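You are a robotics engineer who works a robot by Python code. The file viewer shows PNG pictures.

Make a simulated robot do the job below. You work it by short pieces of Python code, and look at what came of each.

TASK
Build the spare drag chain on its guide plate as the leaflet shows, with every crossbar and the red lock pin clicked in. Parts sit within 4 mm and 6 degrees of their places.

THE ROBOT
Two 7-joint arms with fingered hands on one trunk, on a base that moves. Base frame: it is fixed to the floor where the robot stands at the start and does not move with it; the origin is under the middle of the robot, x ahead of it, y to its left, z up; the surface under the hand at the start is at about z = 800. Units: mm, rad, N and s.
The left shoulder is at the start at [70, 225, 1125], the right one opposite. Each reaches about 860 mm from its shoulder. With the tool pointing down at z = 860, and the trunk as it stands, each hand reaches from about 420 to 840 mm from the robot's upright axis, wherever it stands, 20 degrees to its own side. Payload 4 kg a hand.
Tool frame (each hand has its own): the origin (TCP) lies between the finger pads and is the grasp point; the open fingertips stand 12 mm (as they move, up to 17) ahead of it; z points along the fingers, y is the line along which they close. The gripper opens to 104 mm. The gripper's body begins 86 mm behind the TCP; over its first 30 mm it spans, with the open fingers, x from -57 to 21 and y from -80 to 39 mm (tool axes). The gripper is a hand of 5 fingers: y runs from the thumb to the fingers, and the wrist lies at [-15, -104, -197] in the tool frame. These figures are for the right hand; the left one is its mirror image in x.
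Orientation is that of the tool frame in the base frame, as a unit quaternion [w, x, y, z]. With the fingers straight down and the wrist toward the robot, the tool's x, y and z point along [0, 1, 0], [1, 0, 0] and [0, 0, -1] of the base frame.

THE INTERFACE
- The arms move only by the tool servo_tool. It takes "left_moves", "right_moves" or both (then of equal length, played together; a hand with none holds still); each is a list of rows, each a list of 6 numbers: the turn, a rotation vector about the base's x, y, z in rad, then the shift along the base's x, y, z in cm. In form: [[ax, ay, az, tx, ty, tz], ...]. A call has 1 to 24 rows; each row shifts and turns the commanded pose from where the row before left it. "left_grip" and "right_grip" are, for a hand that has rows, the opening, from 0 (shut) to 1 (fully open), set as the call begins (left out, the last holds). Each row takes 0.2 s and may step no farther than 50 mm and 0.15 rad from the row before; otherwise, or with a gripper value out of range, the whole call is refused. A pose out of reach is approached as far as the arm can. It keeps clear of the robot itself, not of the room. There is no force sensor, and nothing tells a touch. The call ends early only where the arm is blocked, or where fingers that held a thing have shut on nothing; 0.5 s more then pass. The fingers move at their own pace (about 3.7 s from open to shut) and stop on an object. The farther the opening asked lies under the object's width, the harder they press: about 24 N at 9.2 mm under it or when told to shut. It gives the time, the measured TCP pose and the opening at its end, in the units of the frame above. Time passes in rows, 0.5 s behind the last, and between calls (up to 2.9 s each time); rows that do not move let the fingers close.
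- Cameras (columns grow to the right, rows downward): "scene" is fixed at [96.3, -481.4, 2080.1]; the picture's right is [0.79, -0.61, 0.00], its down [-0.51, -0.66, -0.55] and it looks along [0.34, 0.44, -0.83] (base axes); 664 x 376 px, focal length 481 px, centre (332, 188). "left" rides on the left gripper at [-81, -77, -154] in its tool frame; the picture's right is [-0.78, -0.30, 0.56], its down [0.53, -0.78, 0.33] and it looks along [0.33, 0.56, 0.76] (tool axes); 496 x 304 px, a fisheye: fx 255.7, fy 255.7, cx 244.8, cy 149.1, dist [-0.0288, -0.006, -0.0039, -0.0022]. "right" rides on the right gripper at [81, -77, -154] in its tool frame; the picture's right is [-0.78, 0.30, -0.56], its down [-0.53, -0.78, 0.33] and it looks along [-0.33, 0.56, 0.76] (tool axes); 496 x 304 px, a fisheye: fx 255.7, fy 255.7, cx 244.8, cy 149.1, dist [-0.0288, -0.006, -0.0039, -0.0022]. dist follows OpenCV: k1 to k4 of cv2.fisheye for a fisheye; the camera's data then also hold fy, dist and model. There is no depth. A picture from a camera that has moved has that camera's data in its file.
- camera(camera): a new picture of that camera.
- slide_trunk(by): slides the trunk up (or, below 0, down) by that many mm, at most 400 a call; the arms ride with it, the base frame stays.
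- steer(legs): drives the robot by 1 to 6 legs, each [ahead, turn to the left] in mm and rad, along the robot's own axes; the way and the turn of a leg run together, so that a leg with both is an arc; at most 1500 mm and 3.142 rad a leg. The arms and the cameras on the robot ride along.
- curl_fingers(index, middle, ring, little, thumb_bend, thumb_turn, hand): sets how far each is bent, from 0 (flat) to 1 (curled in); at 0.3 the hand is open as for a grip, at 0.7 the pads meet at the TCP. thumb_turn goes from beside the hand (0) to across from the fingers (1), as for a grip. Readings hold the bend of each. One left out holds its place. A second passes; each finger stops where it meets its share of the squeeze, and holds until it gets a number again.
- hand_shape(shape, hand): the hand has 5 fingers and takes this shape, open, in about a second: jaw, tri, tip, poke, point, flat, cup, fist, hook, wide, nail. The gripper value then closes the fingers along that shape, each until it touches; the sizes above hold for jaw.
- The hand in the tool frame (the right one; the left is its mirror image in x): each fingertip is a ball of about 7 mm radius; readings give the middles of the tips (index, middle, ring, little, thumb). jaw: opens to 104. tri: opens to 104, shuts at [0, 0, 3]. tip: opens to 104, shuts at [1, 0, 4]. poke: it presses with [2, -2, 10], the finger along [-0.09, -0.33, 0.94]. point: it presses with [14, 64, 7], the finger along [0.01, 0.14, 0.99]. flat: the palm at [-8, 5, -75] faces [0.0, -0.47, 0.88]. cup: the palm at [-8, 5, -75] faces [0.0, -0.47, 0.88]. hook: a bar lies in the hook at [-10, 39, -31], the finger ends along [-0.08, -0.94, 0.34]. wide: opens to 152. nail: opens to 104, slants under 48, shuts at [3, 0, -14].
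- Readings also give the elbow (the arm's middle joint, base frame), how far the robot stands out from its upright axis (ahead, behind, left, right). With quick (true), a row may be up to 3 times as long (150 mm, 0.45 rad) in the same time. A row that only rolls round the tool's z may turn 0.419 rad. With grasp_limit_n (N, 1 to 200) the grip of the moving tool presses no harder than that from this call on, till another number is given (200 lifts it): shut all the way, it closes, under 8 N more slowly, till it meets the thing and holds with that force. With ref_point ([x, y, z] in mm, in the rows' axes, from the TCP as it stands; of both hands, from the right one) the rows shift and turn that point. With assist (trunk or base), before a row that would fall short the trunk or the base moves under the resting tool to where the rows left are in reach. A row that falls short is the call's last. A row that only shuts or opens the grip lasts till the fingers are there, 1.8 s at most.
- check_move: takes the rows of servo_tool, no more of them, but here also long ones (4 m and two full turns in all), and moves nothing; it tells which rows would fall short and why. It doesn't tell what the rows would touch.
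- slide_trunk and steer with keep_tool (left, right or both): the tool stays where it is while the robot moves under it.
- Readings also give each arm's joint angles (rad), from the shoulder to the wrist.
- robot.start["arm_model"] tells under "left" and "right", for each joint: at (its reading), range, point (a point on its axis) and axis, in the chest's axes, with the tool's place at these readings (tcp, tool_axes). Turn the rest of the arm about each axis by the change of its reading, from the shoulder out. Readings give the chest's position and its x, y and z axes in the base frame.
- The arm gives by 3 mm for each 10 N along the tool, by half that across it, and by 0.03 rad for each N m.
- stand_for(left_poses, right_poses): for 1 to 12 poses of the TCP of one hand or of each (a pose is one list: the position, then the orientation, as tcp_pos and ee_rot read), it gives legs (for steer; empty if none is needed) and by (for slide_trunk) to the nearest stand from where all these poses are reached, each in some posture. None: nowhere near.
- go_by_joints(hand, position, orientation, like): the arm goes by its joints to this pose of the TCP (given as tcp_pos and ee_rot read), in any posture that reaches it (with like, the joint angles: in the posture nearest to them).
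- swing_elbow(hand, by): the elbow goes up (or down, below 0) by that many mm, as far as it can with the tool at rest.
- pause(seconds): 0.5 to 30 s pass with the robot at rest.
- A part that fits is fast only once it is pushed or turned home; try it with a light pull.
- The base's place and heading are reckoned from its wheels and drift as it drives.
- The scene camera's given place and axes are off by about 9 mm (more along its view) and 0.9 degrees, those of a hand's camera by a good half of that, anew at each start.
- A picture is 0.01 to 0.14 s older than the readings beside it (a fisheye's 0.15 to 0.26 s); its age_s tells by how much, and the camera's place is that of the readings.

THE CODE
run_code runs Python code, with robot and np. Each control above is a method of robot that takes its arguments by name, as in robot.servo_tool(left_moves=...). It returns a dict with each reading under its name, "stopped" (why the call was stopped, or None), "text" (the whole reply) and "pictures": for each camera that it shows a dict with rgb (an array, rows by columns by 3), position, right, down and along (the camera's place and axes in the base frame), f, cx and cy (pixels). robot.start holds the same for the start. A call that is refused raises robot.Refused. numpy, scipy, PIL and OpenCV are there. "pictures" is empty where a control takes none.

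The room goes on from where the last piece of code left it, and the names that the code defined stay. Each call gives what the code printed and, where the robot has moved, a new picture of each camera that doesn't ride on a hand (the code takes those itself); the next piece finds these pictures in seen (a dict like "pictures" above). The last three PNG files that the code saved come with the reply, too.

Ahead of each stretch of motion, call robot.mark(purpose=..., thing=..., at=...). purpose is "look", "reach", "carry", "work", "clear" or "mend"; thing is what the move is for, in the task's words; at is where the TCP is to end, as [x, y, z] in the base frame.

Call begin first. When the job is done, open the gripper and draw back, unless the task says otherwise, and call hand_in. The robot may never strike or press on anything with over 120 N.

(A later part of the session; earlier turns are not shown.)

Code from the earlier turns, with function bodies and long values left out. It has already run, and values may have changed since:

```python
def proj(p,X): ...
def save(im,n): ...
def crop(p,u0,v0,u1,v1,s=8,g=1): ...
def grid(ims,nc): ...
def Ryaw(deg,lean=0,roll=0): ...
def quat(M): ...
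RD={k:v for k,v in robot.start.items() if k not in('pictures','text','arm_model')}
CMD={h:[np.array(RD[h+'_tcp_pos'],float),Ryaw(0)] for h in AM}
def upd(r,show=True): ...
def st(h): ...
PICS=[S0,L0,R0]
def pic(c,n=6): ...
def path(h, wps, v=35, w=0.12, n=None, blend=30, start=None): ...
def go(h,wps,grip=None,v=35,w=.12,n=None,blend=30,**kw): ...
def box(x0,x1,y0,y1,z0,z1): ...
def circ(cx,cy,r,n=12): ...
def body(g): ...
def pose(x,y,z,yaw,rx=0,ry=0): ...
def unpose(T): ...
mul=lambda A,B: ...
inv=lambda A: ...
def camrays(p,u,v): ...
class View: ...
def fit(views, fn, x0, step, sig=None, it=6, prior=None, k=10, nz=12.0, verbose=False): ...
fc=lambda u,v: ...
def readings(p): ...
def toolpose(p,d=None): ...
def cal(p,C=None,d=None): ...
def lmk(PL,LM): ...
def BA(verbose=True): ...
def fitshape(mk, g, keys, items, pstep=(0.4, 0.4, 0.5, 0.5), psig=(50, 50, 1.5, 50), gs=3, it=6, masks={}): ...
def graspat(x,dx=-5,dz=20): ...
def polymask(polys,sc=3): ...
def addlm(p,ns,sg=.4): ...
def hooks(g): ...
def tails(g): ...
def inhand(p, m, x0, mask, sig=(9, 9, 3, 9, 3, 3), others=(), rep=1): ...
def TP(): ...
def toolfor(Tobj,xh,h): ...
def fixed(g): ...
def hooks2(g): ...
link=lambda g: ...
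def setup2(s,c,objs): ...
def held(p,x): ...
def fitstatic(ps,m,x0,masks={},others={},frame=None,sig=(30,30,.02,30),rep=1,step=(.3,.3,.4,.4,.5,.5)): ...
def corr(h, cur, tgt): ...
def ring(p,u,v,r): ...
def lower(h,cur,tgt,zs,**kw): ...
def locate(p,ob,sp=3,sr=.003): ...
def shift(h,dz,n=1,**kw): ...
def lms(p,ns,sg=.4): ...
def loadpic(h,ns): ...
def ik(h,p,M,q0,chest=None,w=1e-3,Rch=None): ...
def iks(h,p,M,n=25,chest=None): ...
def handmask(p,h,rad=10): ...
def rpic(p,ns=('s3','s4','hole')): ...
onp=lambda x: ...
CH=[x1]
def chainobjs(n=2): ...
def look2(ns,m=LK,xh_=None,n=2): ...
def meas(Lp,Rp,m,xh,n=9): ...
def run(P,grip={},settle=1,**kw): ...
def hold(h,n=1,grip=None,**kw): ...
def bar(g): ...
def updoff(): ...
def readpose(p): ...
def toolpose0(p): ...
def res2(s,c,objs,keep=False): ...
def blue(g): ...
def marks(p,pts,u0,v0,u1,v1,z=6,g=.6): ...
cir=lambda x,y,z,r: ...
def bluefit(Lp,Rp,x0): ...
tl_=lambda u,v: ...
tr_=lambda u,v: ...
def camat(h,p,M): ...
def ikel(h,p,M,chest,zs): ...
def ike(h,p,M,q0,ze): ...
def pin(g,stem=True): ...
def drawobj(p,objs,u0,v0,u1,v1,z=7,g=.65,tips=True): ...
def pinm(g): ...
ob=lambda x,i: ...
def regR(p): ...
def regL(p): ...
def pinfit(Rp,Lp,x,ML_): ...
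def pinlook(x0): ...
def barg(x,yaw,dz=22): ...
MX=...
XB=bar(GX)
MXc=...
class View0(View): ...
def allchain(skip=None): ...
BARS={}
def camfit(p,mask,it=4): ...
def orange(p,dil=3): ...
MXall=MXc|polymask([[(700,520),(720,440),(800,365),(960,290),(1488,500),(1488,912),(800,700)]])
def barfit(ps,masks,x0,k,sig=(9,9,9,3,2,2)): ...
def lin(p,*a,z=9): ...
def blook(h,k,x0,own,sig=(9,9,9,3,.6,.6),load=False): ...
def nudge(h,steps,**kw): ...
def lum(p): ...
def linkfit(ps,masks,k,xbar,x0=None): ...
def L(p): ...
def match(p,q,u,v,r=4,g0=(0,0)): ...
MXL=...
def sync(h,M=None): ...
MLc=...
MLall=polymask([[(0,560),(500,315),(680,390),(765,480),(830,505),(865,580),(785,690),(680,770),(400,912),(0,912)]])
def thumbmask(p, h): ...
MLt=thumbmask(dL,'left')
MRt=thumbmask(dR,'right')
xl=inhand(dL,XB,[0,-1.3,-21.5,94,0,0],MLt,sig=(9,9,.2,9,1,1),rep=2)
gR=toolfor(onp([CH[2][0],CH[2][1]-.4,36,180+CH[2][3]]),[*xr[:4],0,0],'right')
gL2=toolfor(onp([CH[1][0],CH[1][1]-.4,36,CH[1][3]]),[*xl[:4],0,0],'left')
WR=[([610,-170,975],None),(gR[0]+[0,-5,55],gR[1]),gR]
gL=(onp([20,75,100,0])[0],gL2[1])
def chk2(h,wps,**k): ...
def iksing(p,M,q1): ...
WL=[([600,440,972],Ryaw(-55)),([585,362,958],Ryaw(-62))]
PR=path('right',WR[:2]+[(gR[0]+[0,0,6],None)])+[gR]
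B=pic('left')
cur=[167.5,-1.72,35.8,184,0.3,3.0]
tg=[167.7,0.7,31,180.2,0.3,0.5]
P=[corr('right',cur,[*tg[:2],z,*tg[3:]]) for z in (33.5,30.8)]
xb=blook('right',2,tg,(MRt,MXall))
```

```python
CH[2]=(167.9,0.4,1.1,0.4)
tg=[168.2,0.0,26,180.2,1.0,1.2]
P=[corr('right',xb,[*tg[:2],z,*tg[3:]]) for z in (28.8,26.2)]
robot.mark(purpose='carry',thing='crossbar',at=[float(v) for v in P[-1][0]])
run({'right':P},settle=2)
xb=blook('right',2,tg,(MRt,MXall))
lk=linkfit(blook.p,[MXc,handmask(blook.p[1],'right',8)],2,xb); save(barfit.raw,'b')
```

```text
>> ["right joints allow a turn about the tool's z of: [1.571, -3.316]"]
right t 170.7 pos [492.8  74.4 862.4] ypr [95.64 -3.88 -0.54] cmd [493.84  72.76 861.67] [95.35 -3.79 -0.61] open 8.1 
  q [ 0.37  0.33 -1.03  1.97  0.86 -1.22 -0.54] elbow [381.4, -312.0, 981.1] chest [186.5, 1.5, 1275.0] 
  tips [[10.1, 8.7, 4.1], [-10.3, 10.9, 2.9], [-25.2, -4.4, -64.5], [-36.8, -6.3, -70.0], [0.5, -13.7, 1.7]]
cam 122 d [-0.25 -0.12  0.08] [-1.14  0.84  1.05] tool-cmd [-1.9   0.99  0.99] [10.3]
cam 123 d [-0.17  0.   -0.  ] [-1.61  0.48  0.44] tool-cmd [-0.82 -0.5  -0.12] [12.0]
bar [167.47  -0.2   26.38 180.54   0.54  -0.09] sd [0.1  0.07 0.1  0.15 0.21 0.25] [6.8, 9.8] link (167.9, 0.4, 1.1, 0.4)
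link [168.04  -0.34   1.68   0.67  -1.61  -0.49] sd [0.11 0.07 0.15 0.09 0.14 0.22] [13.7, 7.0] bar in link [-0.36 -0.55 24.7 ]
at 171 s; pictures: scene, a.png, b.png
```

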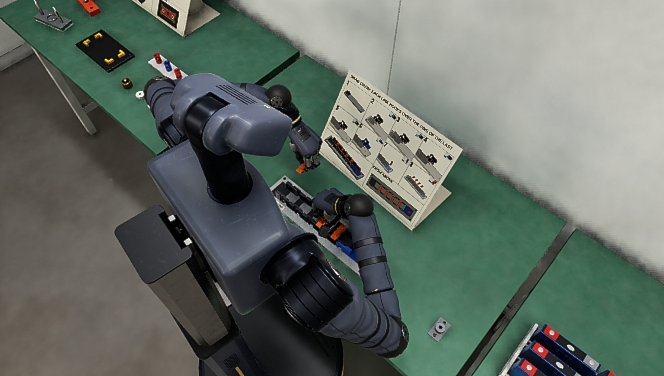

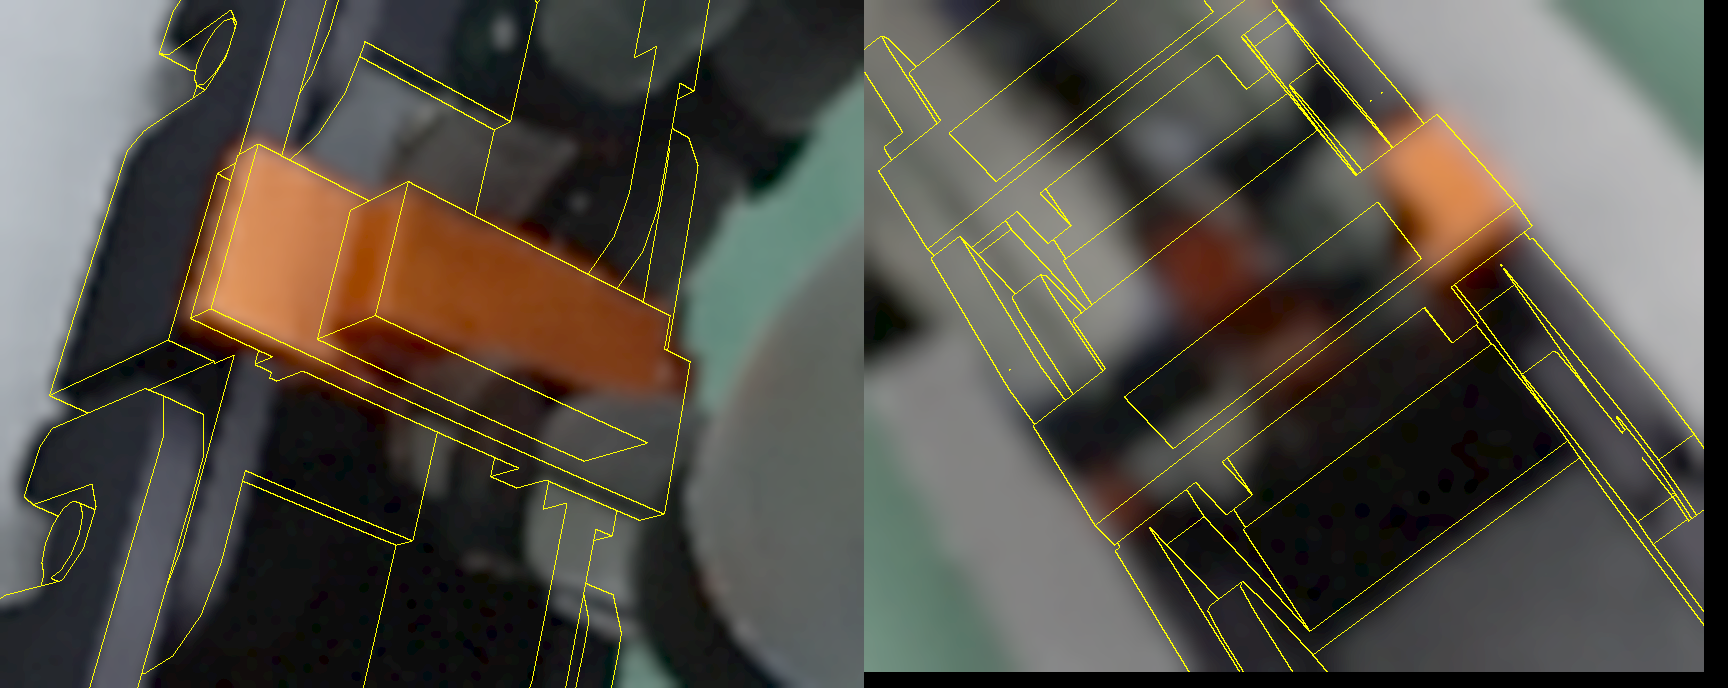

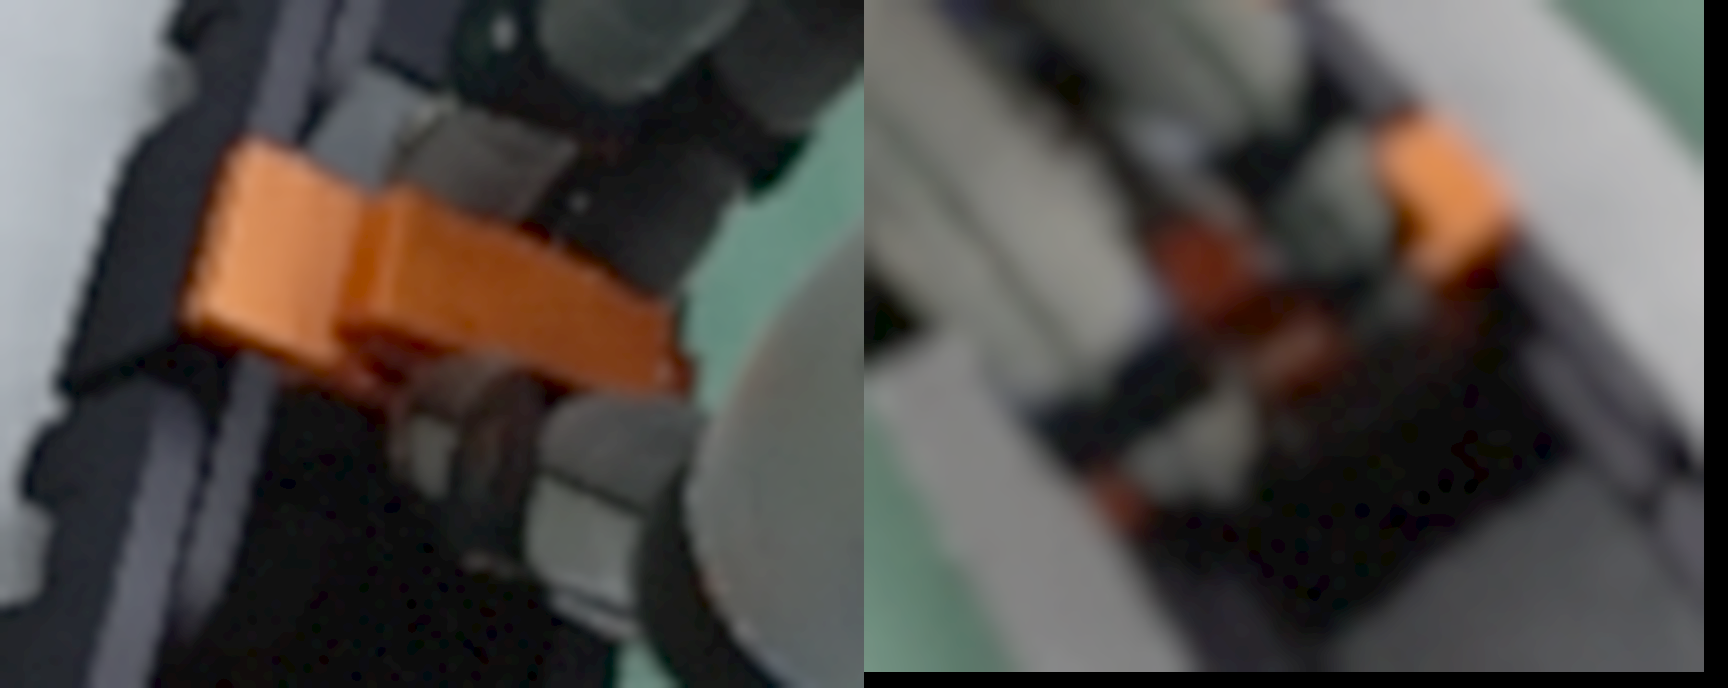

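```python
robot.mark(purpose='work',thing='crossbar',at=[float(v) for v in CMD['right'][0]+[0,0,-4]])
nudge('right',[(.6,0,-1.2),(.7,0,-3.5),(.7,0,-7),(.7,0,-10.5)],settle=2)
xb=blook('right',2,[168,0,23.5,180.3,.5,0],(MRt,MXall),load=True)
lk=linkfit(blook.p,[MXc,handmask(blook.p[1],'right',8)],2,xb); save(barfit.raw,'b')
```

```text
>> ["right joints allow a turn about the tool's z of: [1.571, -3.316]"]
right t 172.2 pos [492.   73.3 857.4] ypr [95.53 -3.99 -0.65] cmd [493.97  72.07 851.17] [95.35 -3.79 -0.61] open 8.7 
  q [ 0.37  0.33 -1.03  1.96  0.86 -1.21 -0.55] elbow [379.1, -313.3, 985.0] chest [185.0, 0.8, 1273.8] 
  tips [[8.0, 7.9, 3.6], [-10.8, 9.6, 3.6], [-25.2, -4.4, -64.5], [-36.8, -6.3, -70.0], [-0.6, -13.9, 1.7]]
cam 124 d [-0.28  0.2   0.07] [0.34 1.76 1.19] tool-cmd [-1.36  1.39  6.72] [10.1]
cam 125 d [-0.15  0.05  0.  ] [-1.99  0.32  0.42] tool-cmd [-1.2  -0.67 -0.14] [11.8]
bar [168.02   0.09  23.03 179.87   2.6    0.04] sd [0.1  0.06 0.09 0.16 0.2  0.25] [6.3, 7.2] link (167.9, 0.4, 1.1, 0.4)
link [168.6   -0.29   2.11   0.08  -1.45  -0.48] sd [0.1  0.07 0.15 0.09 0.15 0.21] [12.8, 5.0] bar in link [-0.41 -0.16 20.92]
at 172 s; pictures: scene, a.png, b.png
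```

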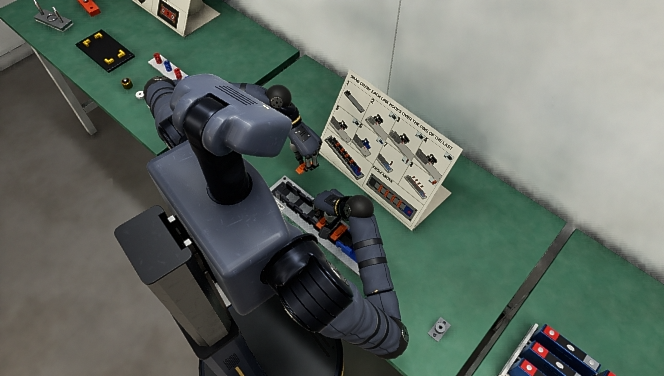

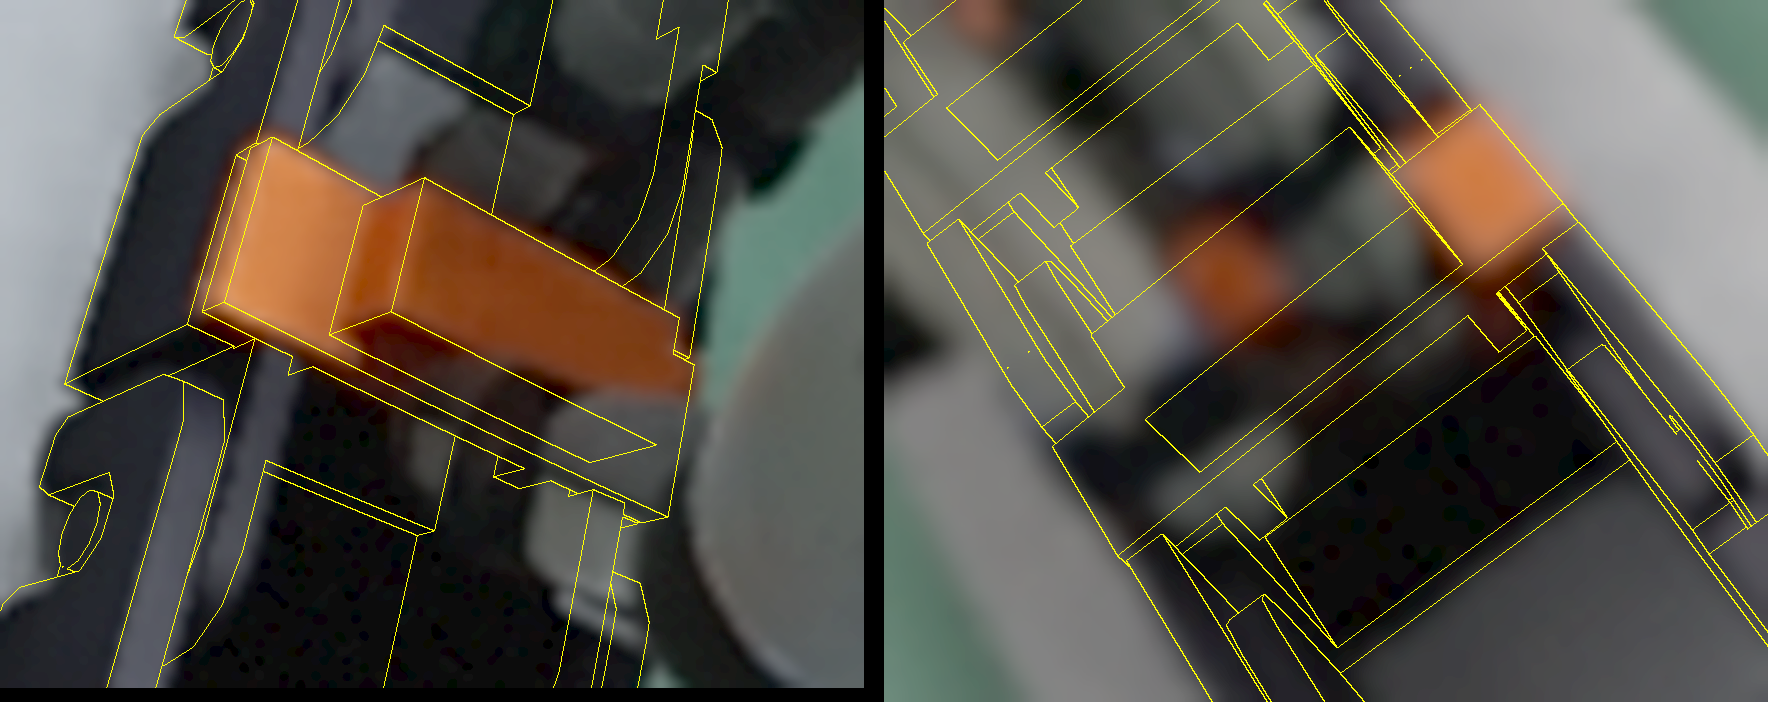

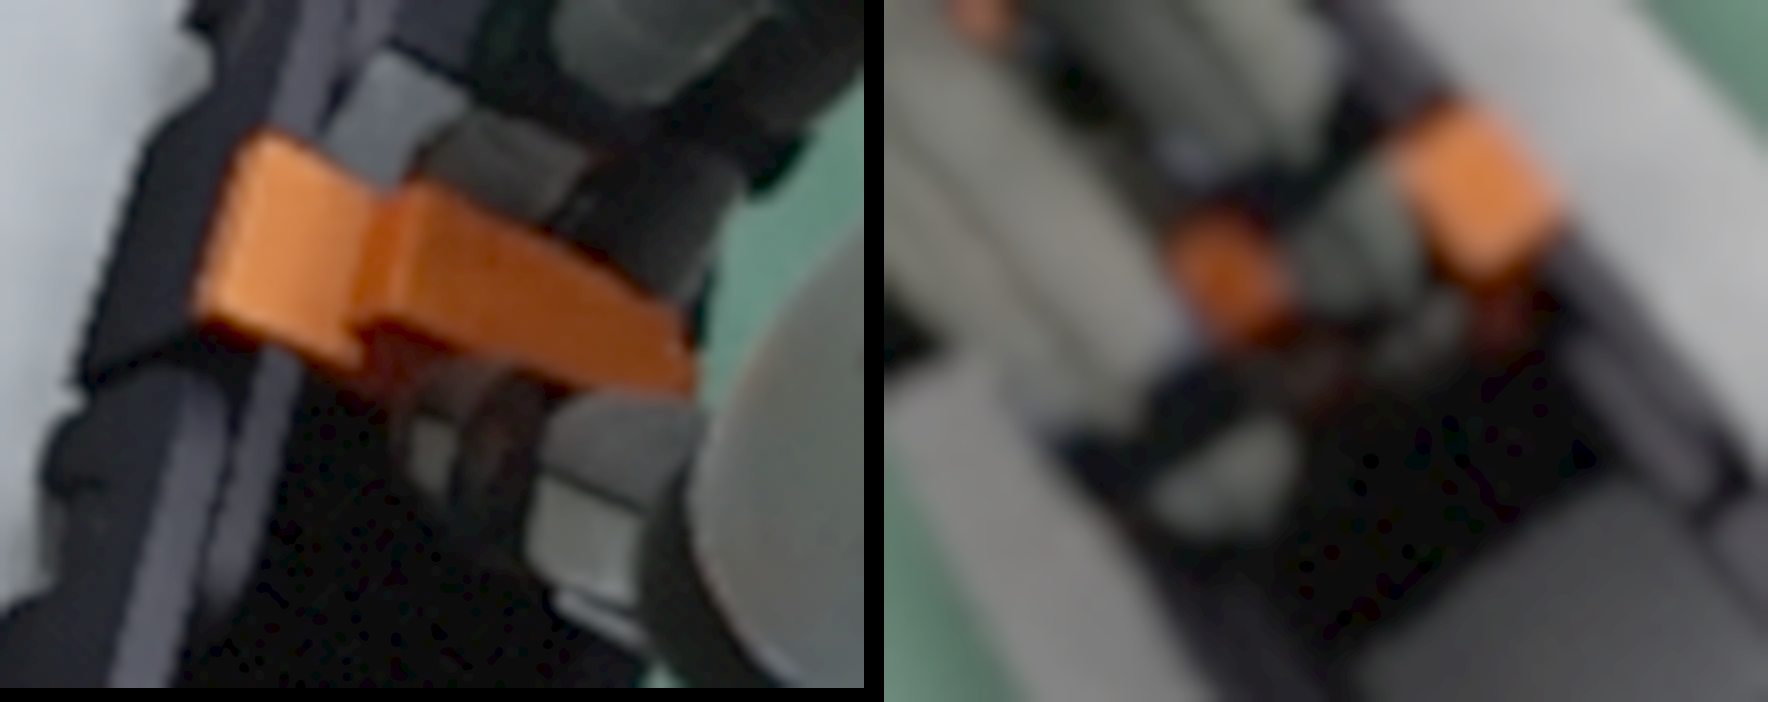

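```python
P1=blook.p; xb3=xb.copy()
robot.mark(purpose='work',thing='crossbar',at=[float(v) for v in CMD['right'][0]+[0,0,11]])
nudge('right',[(0,0,6),(0,0,11)],settle=2)
xb2=blook('right',2,[168,0,26,180.3,.5,0],(MRt,MXall),load=True)
lk2=linkfit(blook.p,[MXc,handmask(blook.p[1],'right',8)],2,xb2,[168,0,3,.3,0,1])
def cmpl(P0,P2,k,sgn=-1):
    B0,B1=P0[1],P2[1]; c=cal(B0)
    for nm,X,r in(('bar',[0,sgn*22,34],5),('hooktip',[-40,sgn*25,29],3),('prevcheek',[-38,sgn*20,28],3),('tail',[32,sgn*20,28],3)):
        u,v=proj(c,onp([CH[k][0]+X[0],CH[k][1]+X[1],1+X[2],0])[0]); up=proj(c,onp([CH[k][0]+X[0],CH[k][1]+X[1],2+X[2],0])[0])-[u,v]
        print(nm,match(B0,B1,u,v,r,up*2),'per mm up',up.round(2))
    u,v=proj(c,onp([CH[k][0]-8,sgn*20,28,0])[0]).round().astype(int); u2,v2=proj(cal(P0[0]),onp([CH[k][0],-20,28,0])[0]).round().astype(int)
    return grid([crop(lum(p),u-22,max(v-25,0),u+22,v+25,11,.5) for p in(B0,B1)]+[crop(lum(p),u2-40,v2-55,u2+40,v2+55,6,.5) for p in(P0[0],P2[0])],4)
save(cmpl(P1,blook.p,2),'b')
```

```text
>> ["right joints allow a turn about the tool's z of: [1.571, -3.316]"]
right t 173.1 pos [493.1  73.1 861.2] ypr [95.64 -3.87 -0.65] cmd [493.97  72.07 862.17] [95.35 -3.79 -0.61] open 8.1 
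  q [ 0.38  0.33 -1.03  1.97  0.86 -1.22 -0.54] elbow [381.6, -314.7, 982.9] chest [183.9, 2.1, 1274.2] 
  tips [[8.0, 7.9, 3.6], [-10.8, 9.6, 3.6], [-25.2, -4.4, -64.5], [-36.8, -6.3, -70.0], [-0.6, -13.9, 1.7]]
cam 126 d [-0.2   0.05 -0.04] [-1.26  1.29  1.  ] tool-cmd [-1.84  0.91 -0.37] [9.8]
cam 127 d [-0.14  0.03 -0.05] [-1.52  0.4   0.43] tool-cmd [-0.74 -0.58 -0.13] [12.4]
bar [168.24   0.21  26.65 179.04  -0.36  -1.7 ] sd [0.1  0.07 0.1  0.17 0.22 0.26] [6.4, 8.3] link (167.9, 0.4, 1.1, 0.4)
link [167.18   1.06   3.96   0.34   0.49   1.68] sd [0.13 0.08 0.17 0.11 0.15 0.25] [13.5, 6.8] bar in link [ 0.39 -0.66 22.71]
bar (array([-0.54, -1.53]), np.float64(0.985)) per mm up [-0.34 -0.47]
hooktip (array([-0.03, -0.62]), np.float64(0.993)) per mm up [-0.3  -0.46]
prevcheek (array([-0.02, -0.16]), np.float64(0.962)) per mm up [-0.31 -0.46]
tail (array([-1.68, -2.74]), np.float64(0.991)) per mm up [-0.34 -0.44]
at 173 s; pictures: scene, a.png, b.png
```

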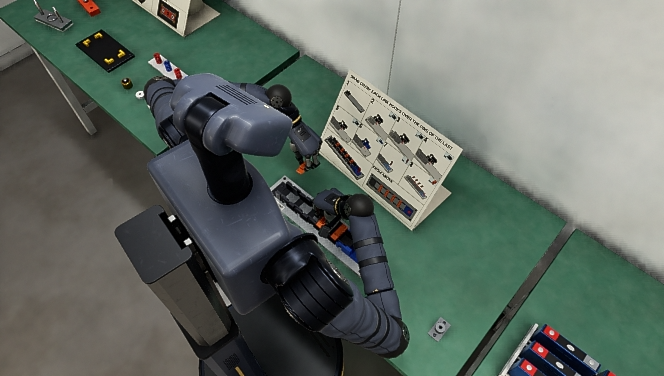

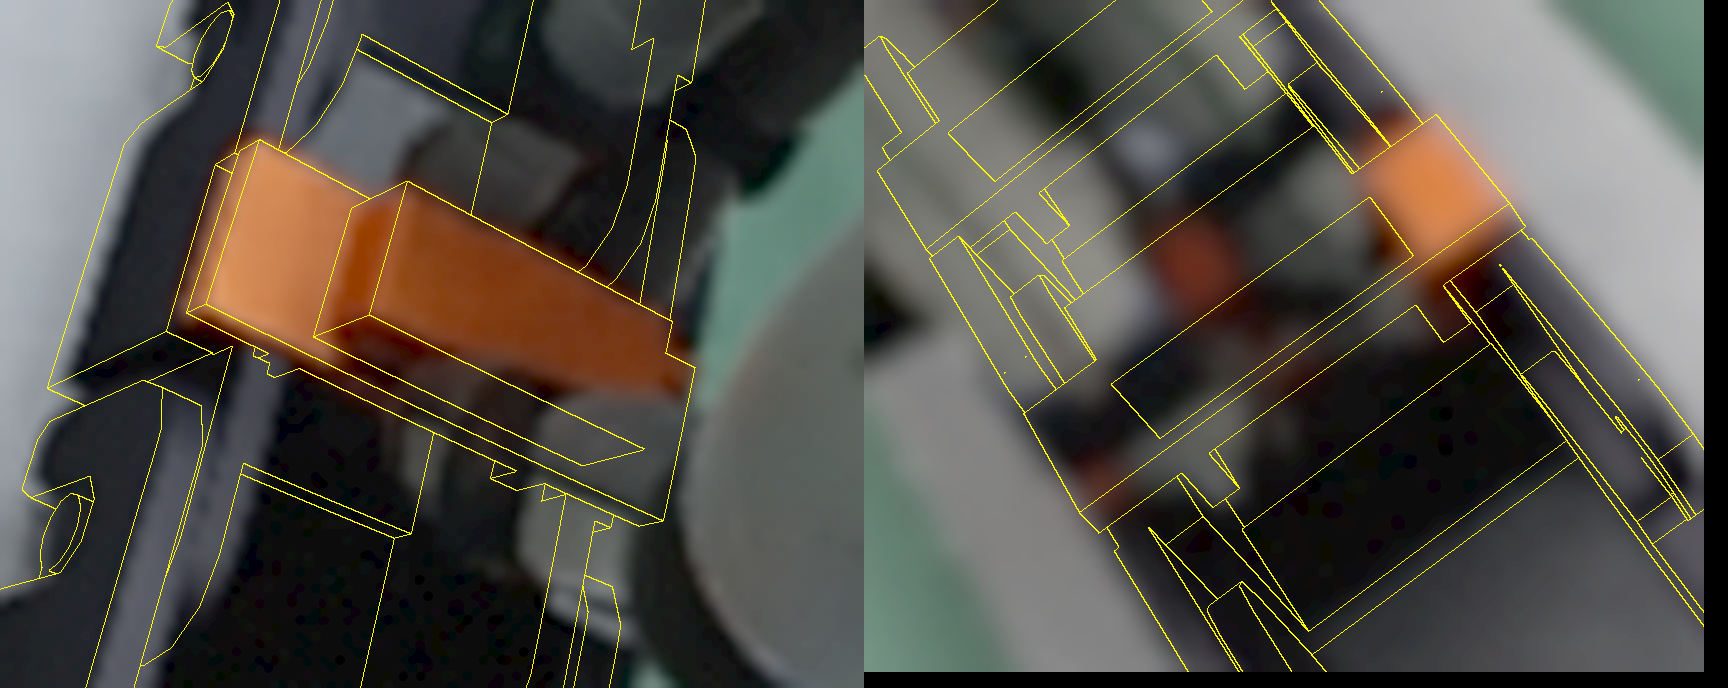

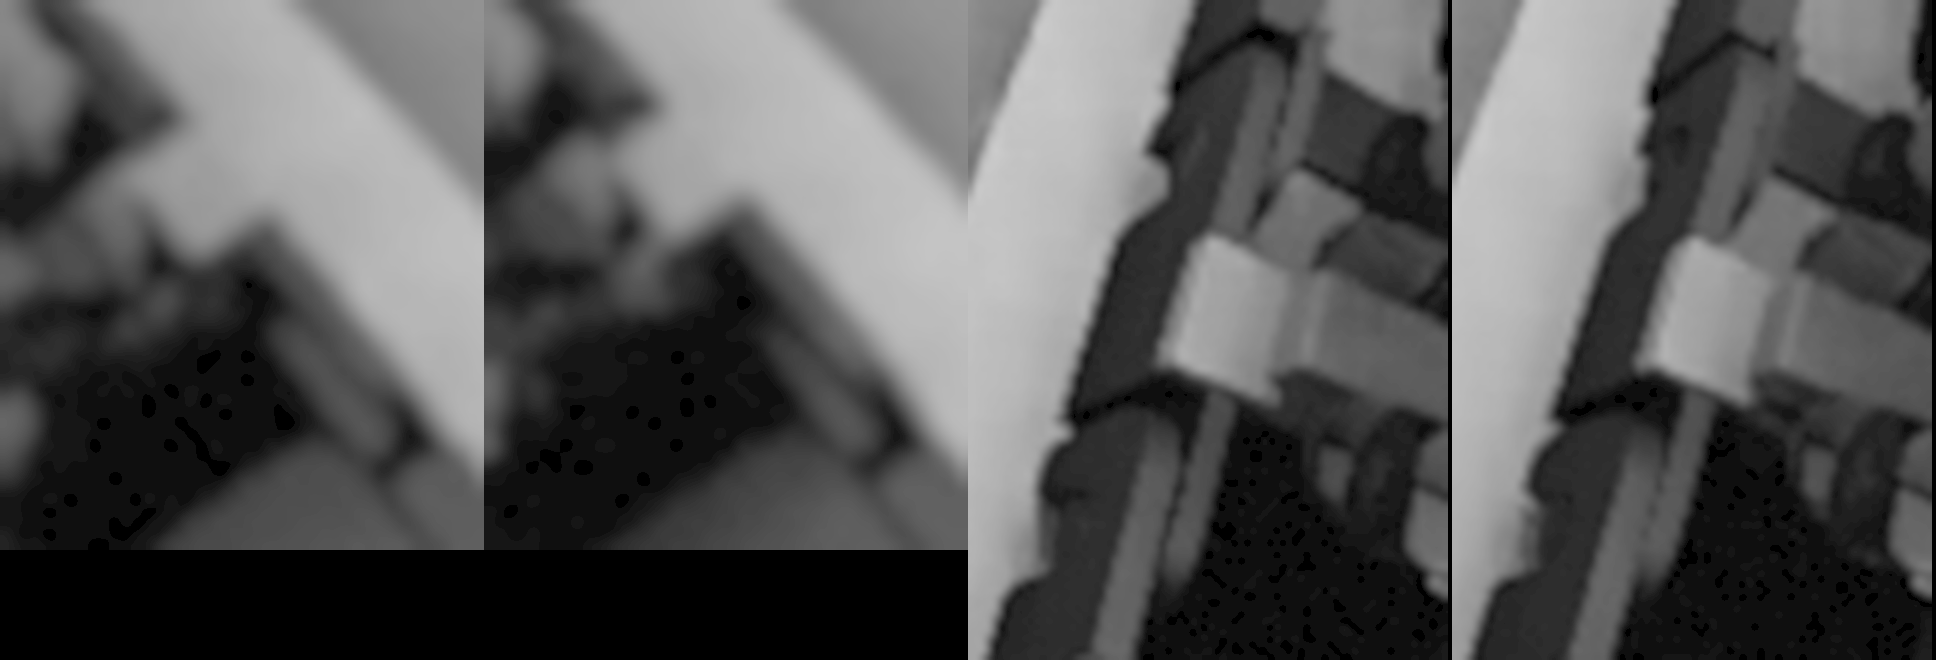

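```python
xl=inhand(blook.p[1],XB,xl,MLt,sig=(9,9,.2,9,1,1),rep=2)
robot.mark(purpose='work',thing='crossbar',at=[float(v) for v in CMD['right'][0]+[0,0,-5]])
nudge('right',[(0,0,-3.5),(0,0,-7)],settle=1)
vR=(onp([260,75,100,0])[0],Ryaw(98))
robot.mark(purpose='clear',thing='crossbar',at=[float(v) for v in vR[0]])
run({'right':[(CMD['right'][0]+[0,0,2],CMD['right'][1])]*3},{'right':0.3},settle=1)
BARS[2]=[168,0.1,23.0,180,1.0,0]
if RD['right_opening']>20:
    go('right',[(CMD['right'][0]+[0,0,38],None),vR],settle=0,blend=20)
    gL2=toolfor(onp([CH[1][0],CH[1][1]-.4,36,CH[1][3]]),[*xl[:4],0,0],'left')
    robot.mark(purpose='carry',thing='crossbar',at=[float(v) for v in gL2[0]])
    r=run({'left':path('left',[(gL2[0]+[0,0,28],gL2[1]),(gL2[0]+[0,0,5],None)],blend=20)+[gL2]},settle=2)
B=pic('right'); B['d']=np.zeros(6); toolpose(B); A=pic('left')
save(grid([crop(p,0,0,496,304,2,.6) for p in (A,B)],2),'b')
```

```text
inhand 127 [  0.27  -1.76 -21.3   96.02  -2.6   -0.94] sd [0.18 0.17 0.19 0.3  0.52 0.38] [6.6]
>> ["right joints allow a turn about the tool's z of: [1.571, -3.316]"]
right t 173.8 pos [493.   74.4 857.8] ypr [95.53 -3.98 -0.77] cmd [493.97  72.07 855.17] [95.35 -3.79 -0.61] open 8.1 
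  q [ 0.37  0.33 -1.03  1.96  0.86 -1.21 -0.55] elbow [382.4, -315.6, 983.7] chest [183.5, 1.9, 1274.4] 
  tips [[7.7, 9.0, 3.3], [-9.7, 10.9, 2.3], [-25.2, -4.4, -64.5], [-36.8, -6.3, -70.0], [-0.6, -13.9, 1.7]]
>> ["right joints allow a turn about the tool's z of: [1.571, -3.316]"]
right t 175.1 pos [494.5  73.  856.7] ypr [95.41 -3.87 -0.64] cmd [493.97  72.07 857.17] [95.35 -3.79 -0.61] open 29.8 
  q [ 0.37  0.34 -1.03  1.96  0.86 -1.21 -0.55] elbow [382.4, -314.7, 985.5] chest [183.9, 2.1, 1274.2] 
  tips [[7.7, 23.5, 4.2], [-8.8, 22.2, 4.4], [-25.3, -6.6, -59.1], [-37.4, -8.2, -66.5], [-0.6, -23.8, 2.7]]
>> ["right joints allow a turn about the tool's z of: [2.269, -2.967]"]
right t 176.9 pos [582.   -7.  912.4] ypr [98.15 -0.23 -0.02] cmd [583.02  -6.27 912.98] [98. -0.  0.] open 29.9 
  q [ 0.58  0.45 -0.87  1.89  1.18 -1.39 -0.7 ] elbow [434.3, -348.9, 1027.9] chest [184.1, 1.9, 1274.2] 
  tips [[7.7, 23.5, 4.2], [-8.8, 22.2, 4.4], [-24.8, -7.4, -55.0], [-36.0, -7.8, -62.0], [-0.6, -23.8, 2.7]]
>> ["left joints allow a turn about the tool's z of: [4.712, -0.873]"]
left t 178.7 pos [482.5 123.  870.5] ypr [-85.53   0.12  -0.11] cmd [483.28 124.96 870.28] [-85.52  -0.     0.  ] open 8.5 
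  q [ 0.12  0.87 -0.71  2.24 -2.06  1.11  2.52] elbow [296.7, 472.0, 1055.4] chest [183.8, 2.0, 1274.2] 
  tips [[-8.7, 10.5, 2.7], [9.4, 11.1, 4.7], [24.7, -4.2, -65.5], [37.0, -5.7, -69.9], [0.7, -12.9, 3.1]]
at 179 s; pictures: scene, b.png
```

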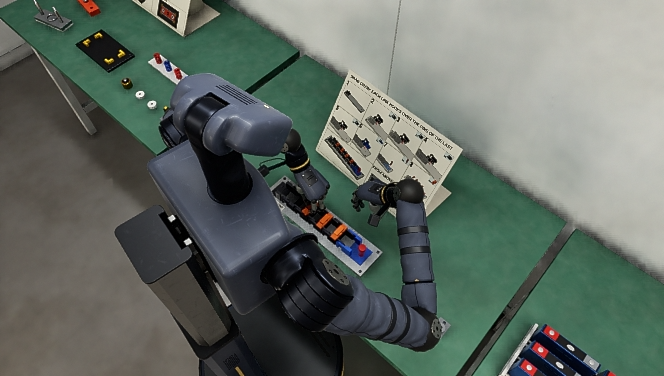

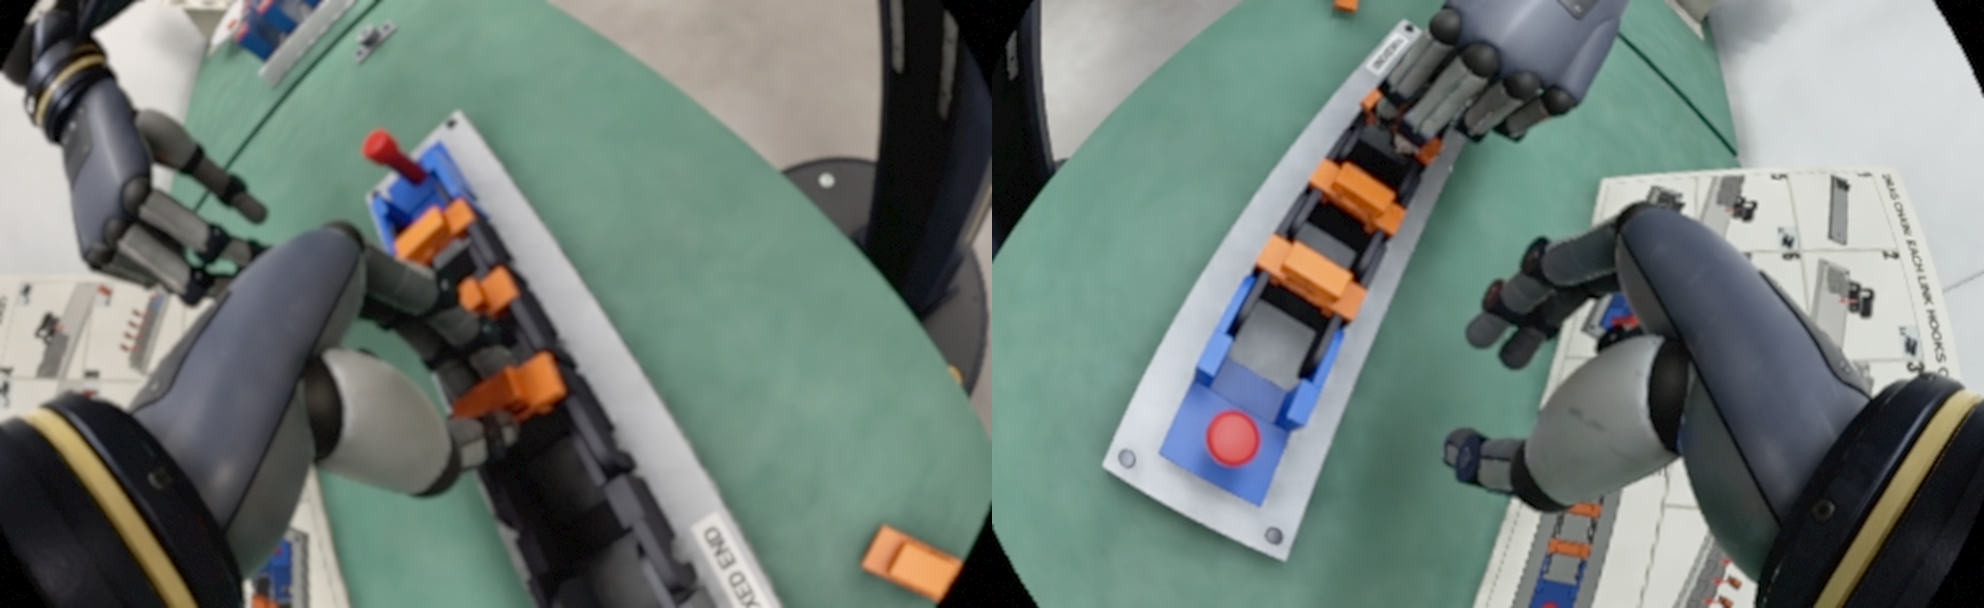

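```python
camfit(B,MX|orange(B)|handmask(B,'left',15),it=5);camfit(B,MX|orange(B)|handmask(B,'left',15),it=3); save(camfit.show(z=4),'c')
blook.ref['right']=B; blook.mask['right']=MX; blook.d=np.zeros(6)
xb=blook('left',1,[CH[1][0],.2,36,0,0,0],(MLt,MLall))
xb=blook('left',1,xb,(MLt,MLall))
lk=linkfit(blook.p,[MLc,handmask(blook.p[1],'left',8)],1,xb); save(barfit.raw,'b')
```

```text
cam 128 d [-0.    0.07  0.03] [-0.77  1.31  0.84] tool-cmd [-1.59  0.04 -0.07] [15.0]
cam 128 d [0.   0.04 0.03] [-0.84  1.37  0.93] tool-cmd [-1.66  0.1   0.02] [14.9]
cam 130 d [ 0.05  0.19 -0.09] [-0.45  0.71 -0.37] tool-cmd [-0.65 -1.51 -0.87] [11.8]
cam 131 d [0.   0.04 0.03] [-0.84  1.37  0.93] tool-cmd [-1.66  0.1   0.02] [14.0]
bar [114.1   -0.71  34.35  -6.22  -3.64  -2.87] sd [0.11 0.07 0.09 0.19 0.24 0.32] [5.1, 8.4] link [111.32   0.55   1.11   0.23]
cam 132 d [ 0.03  0.17 -0.09] [-0.46  0.76 -0.43] tool-cmd [-0.66 -1.47 -0.94] [11.9]
cam 133 d [0.   0.04 0.03] [-0.84  1.37  0.93] tool-cmd [-1.66  0.1   0.02] [13.1]
bar [114.48  -1.    33.88  -6.58  -4.99  -4.16] sd [0.12 0.07 0.09 0.18 0.23 0.34] [5.3, 7.1] link [111.32   0.55   1.11   0.23]
link [110.6    0.61  -0.53   0.17   0.44   7.28] sd [0.13 0.07 0.15 0.12 0.18 0.44] [14.5, 10.5] bar in link [-0.52 -1.35 34.63]
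at 179 s; pictures: c.png, a.png, b.png
```

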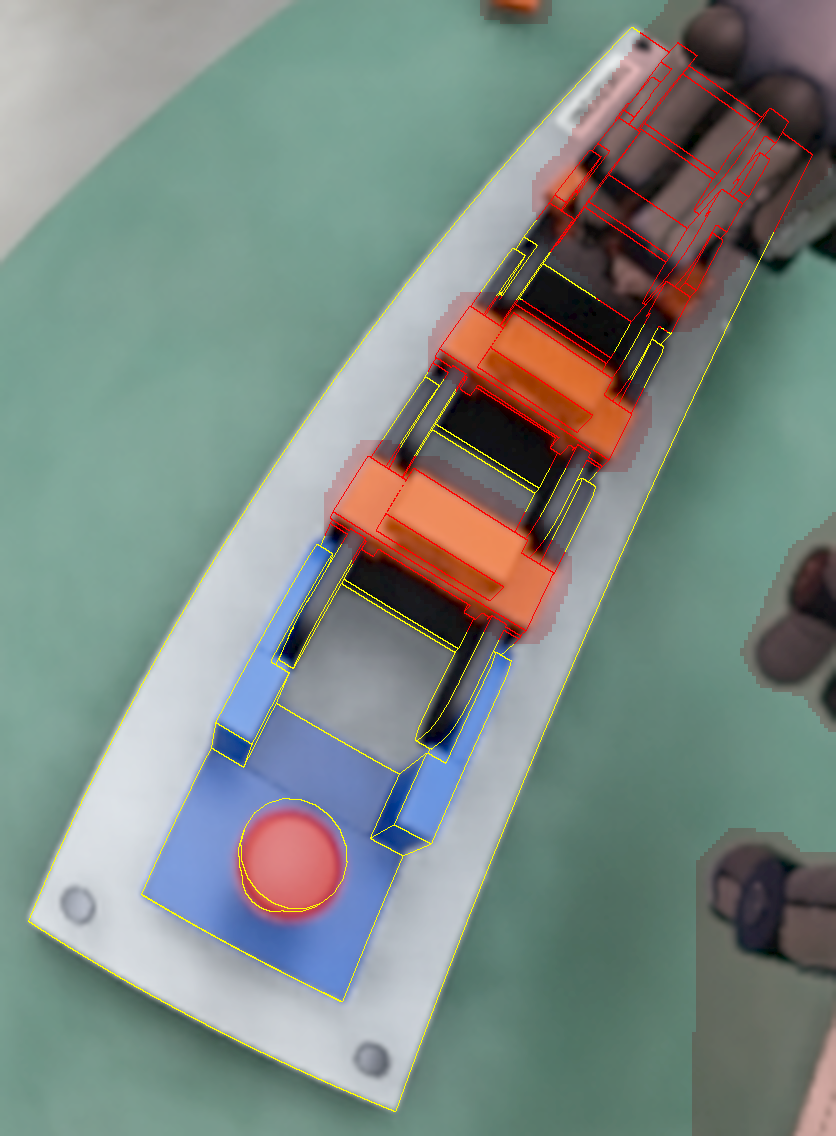

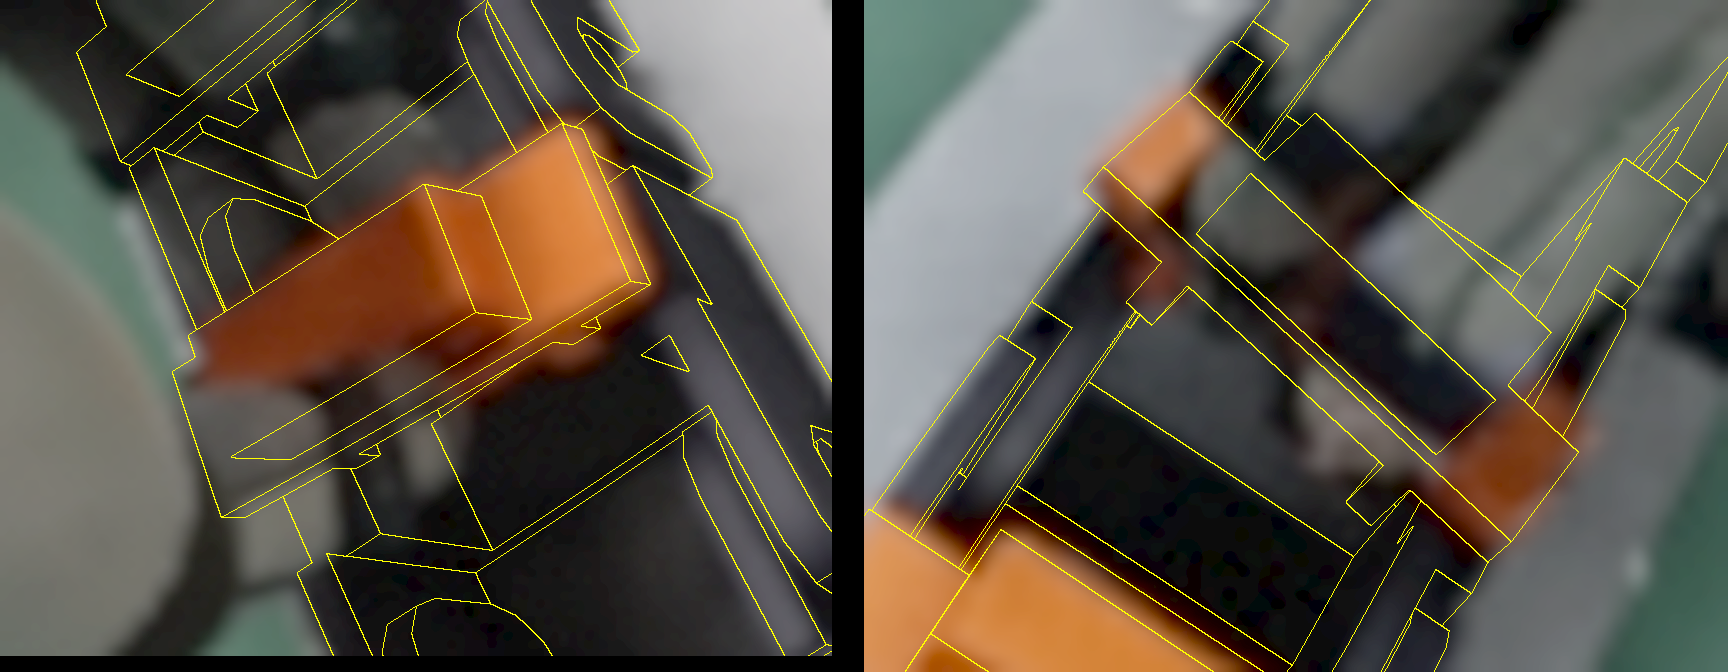

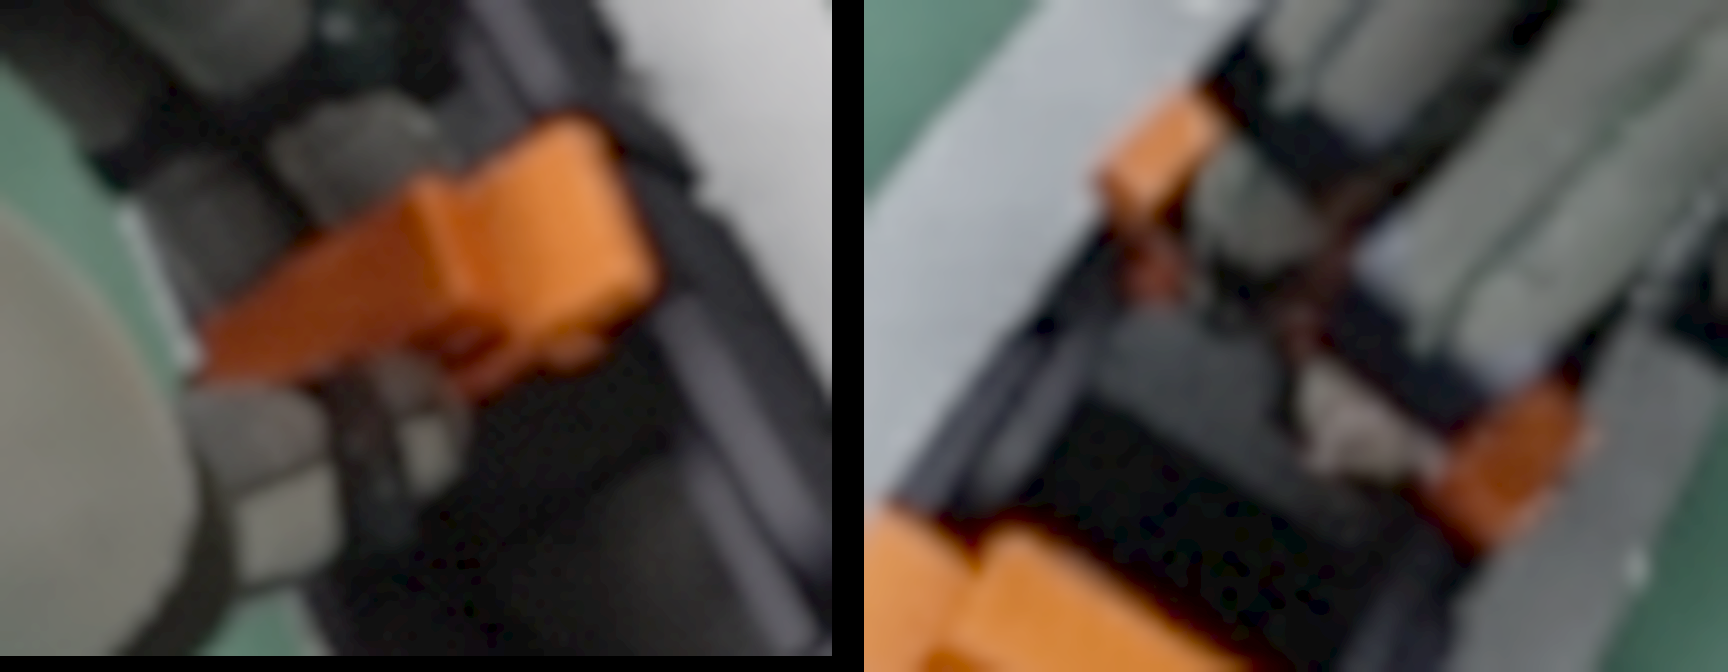

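```python
def barm(s):
    a,b,t,c,d,e,f,g,hh=s
    return [box(-b,b,-a,a,12-t,12),box(-d,d,-c,c,11,12+e),box(-g,g,f-3.5,f,12-t-hh,9),box(-g,g,-f,-f+3.5,12-t-hh,9)]
s0=np.array([27.32,8.78,4,16.14,6.95,10,16.8,7.5,8])
x1=fitstatic([PICS[115]],XB,[348.7,260.2,800.3,39.3],rep=2)
items=[(PICS[105],MX,[827.63,-204.16,800.87,-90.38]),(PICS[109],MX,[828.78,-205.11,800.86,-90.79]),(PICS[106],MXL,[718.51,596.04,800.9,-37.54]),(PICS[110],MXL,[720.29,596.14,800.3,-37.2]),(PICS[115],None,list(x1))]
x1r=fitstatic([PICS[116]],XB,x1,rep=2); items.append((PICS[116],None,list(x1r)))
cs=[cal(p) for p,_,_ in items]
def fn(x,i): return cs[i],[(barm(x[:9]),pose(x[9+3*i],x[10+3*i],items[i][2][2],x[11+3*i]))]
x0=np.r_[s0,np.concatenate([[t[2][0],t[2][1],t[2][3]] for t in items])]
vs=[View(p,fn(x0,i)[1],mask=m) for i,(p,m,_) in enumerate(items)]
import time;t0=time.time()
xs=fit(vs,fn,x0,[.3]*9+[.3,.3,.5]*len(items),sig=[2]*9+[9]*3*len(items),it=5); print(xs[:9],fit.sd[:9],fit.rms,time.time()-t0)
save(grid([v.show(*fn(xs,i),z=8) for i,v in enumerate(vs)],3),'a')
```

```text
static [115] [349.02 259.84 800.31  39.5 ] [6.4]
static [116] [348.68 259.28 800.3   40.  ] [6.9]
[27.59  8.8   3.9  16.23  7.17  8.99 16.42  7.39  6.79] [0.03 0.02 0.1  0.03 0.01 0.04 0.21 0.15 0.37] [7.0, 8.1, 4.7, 4.9, 5.8, 6.4] 4.849939346313477
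at 179 s; pictures: a.png
```

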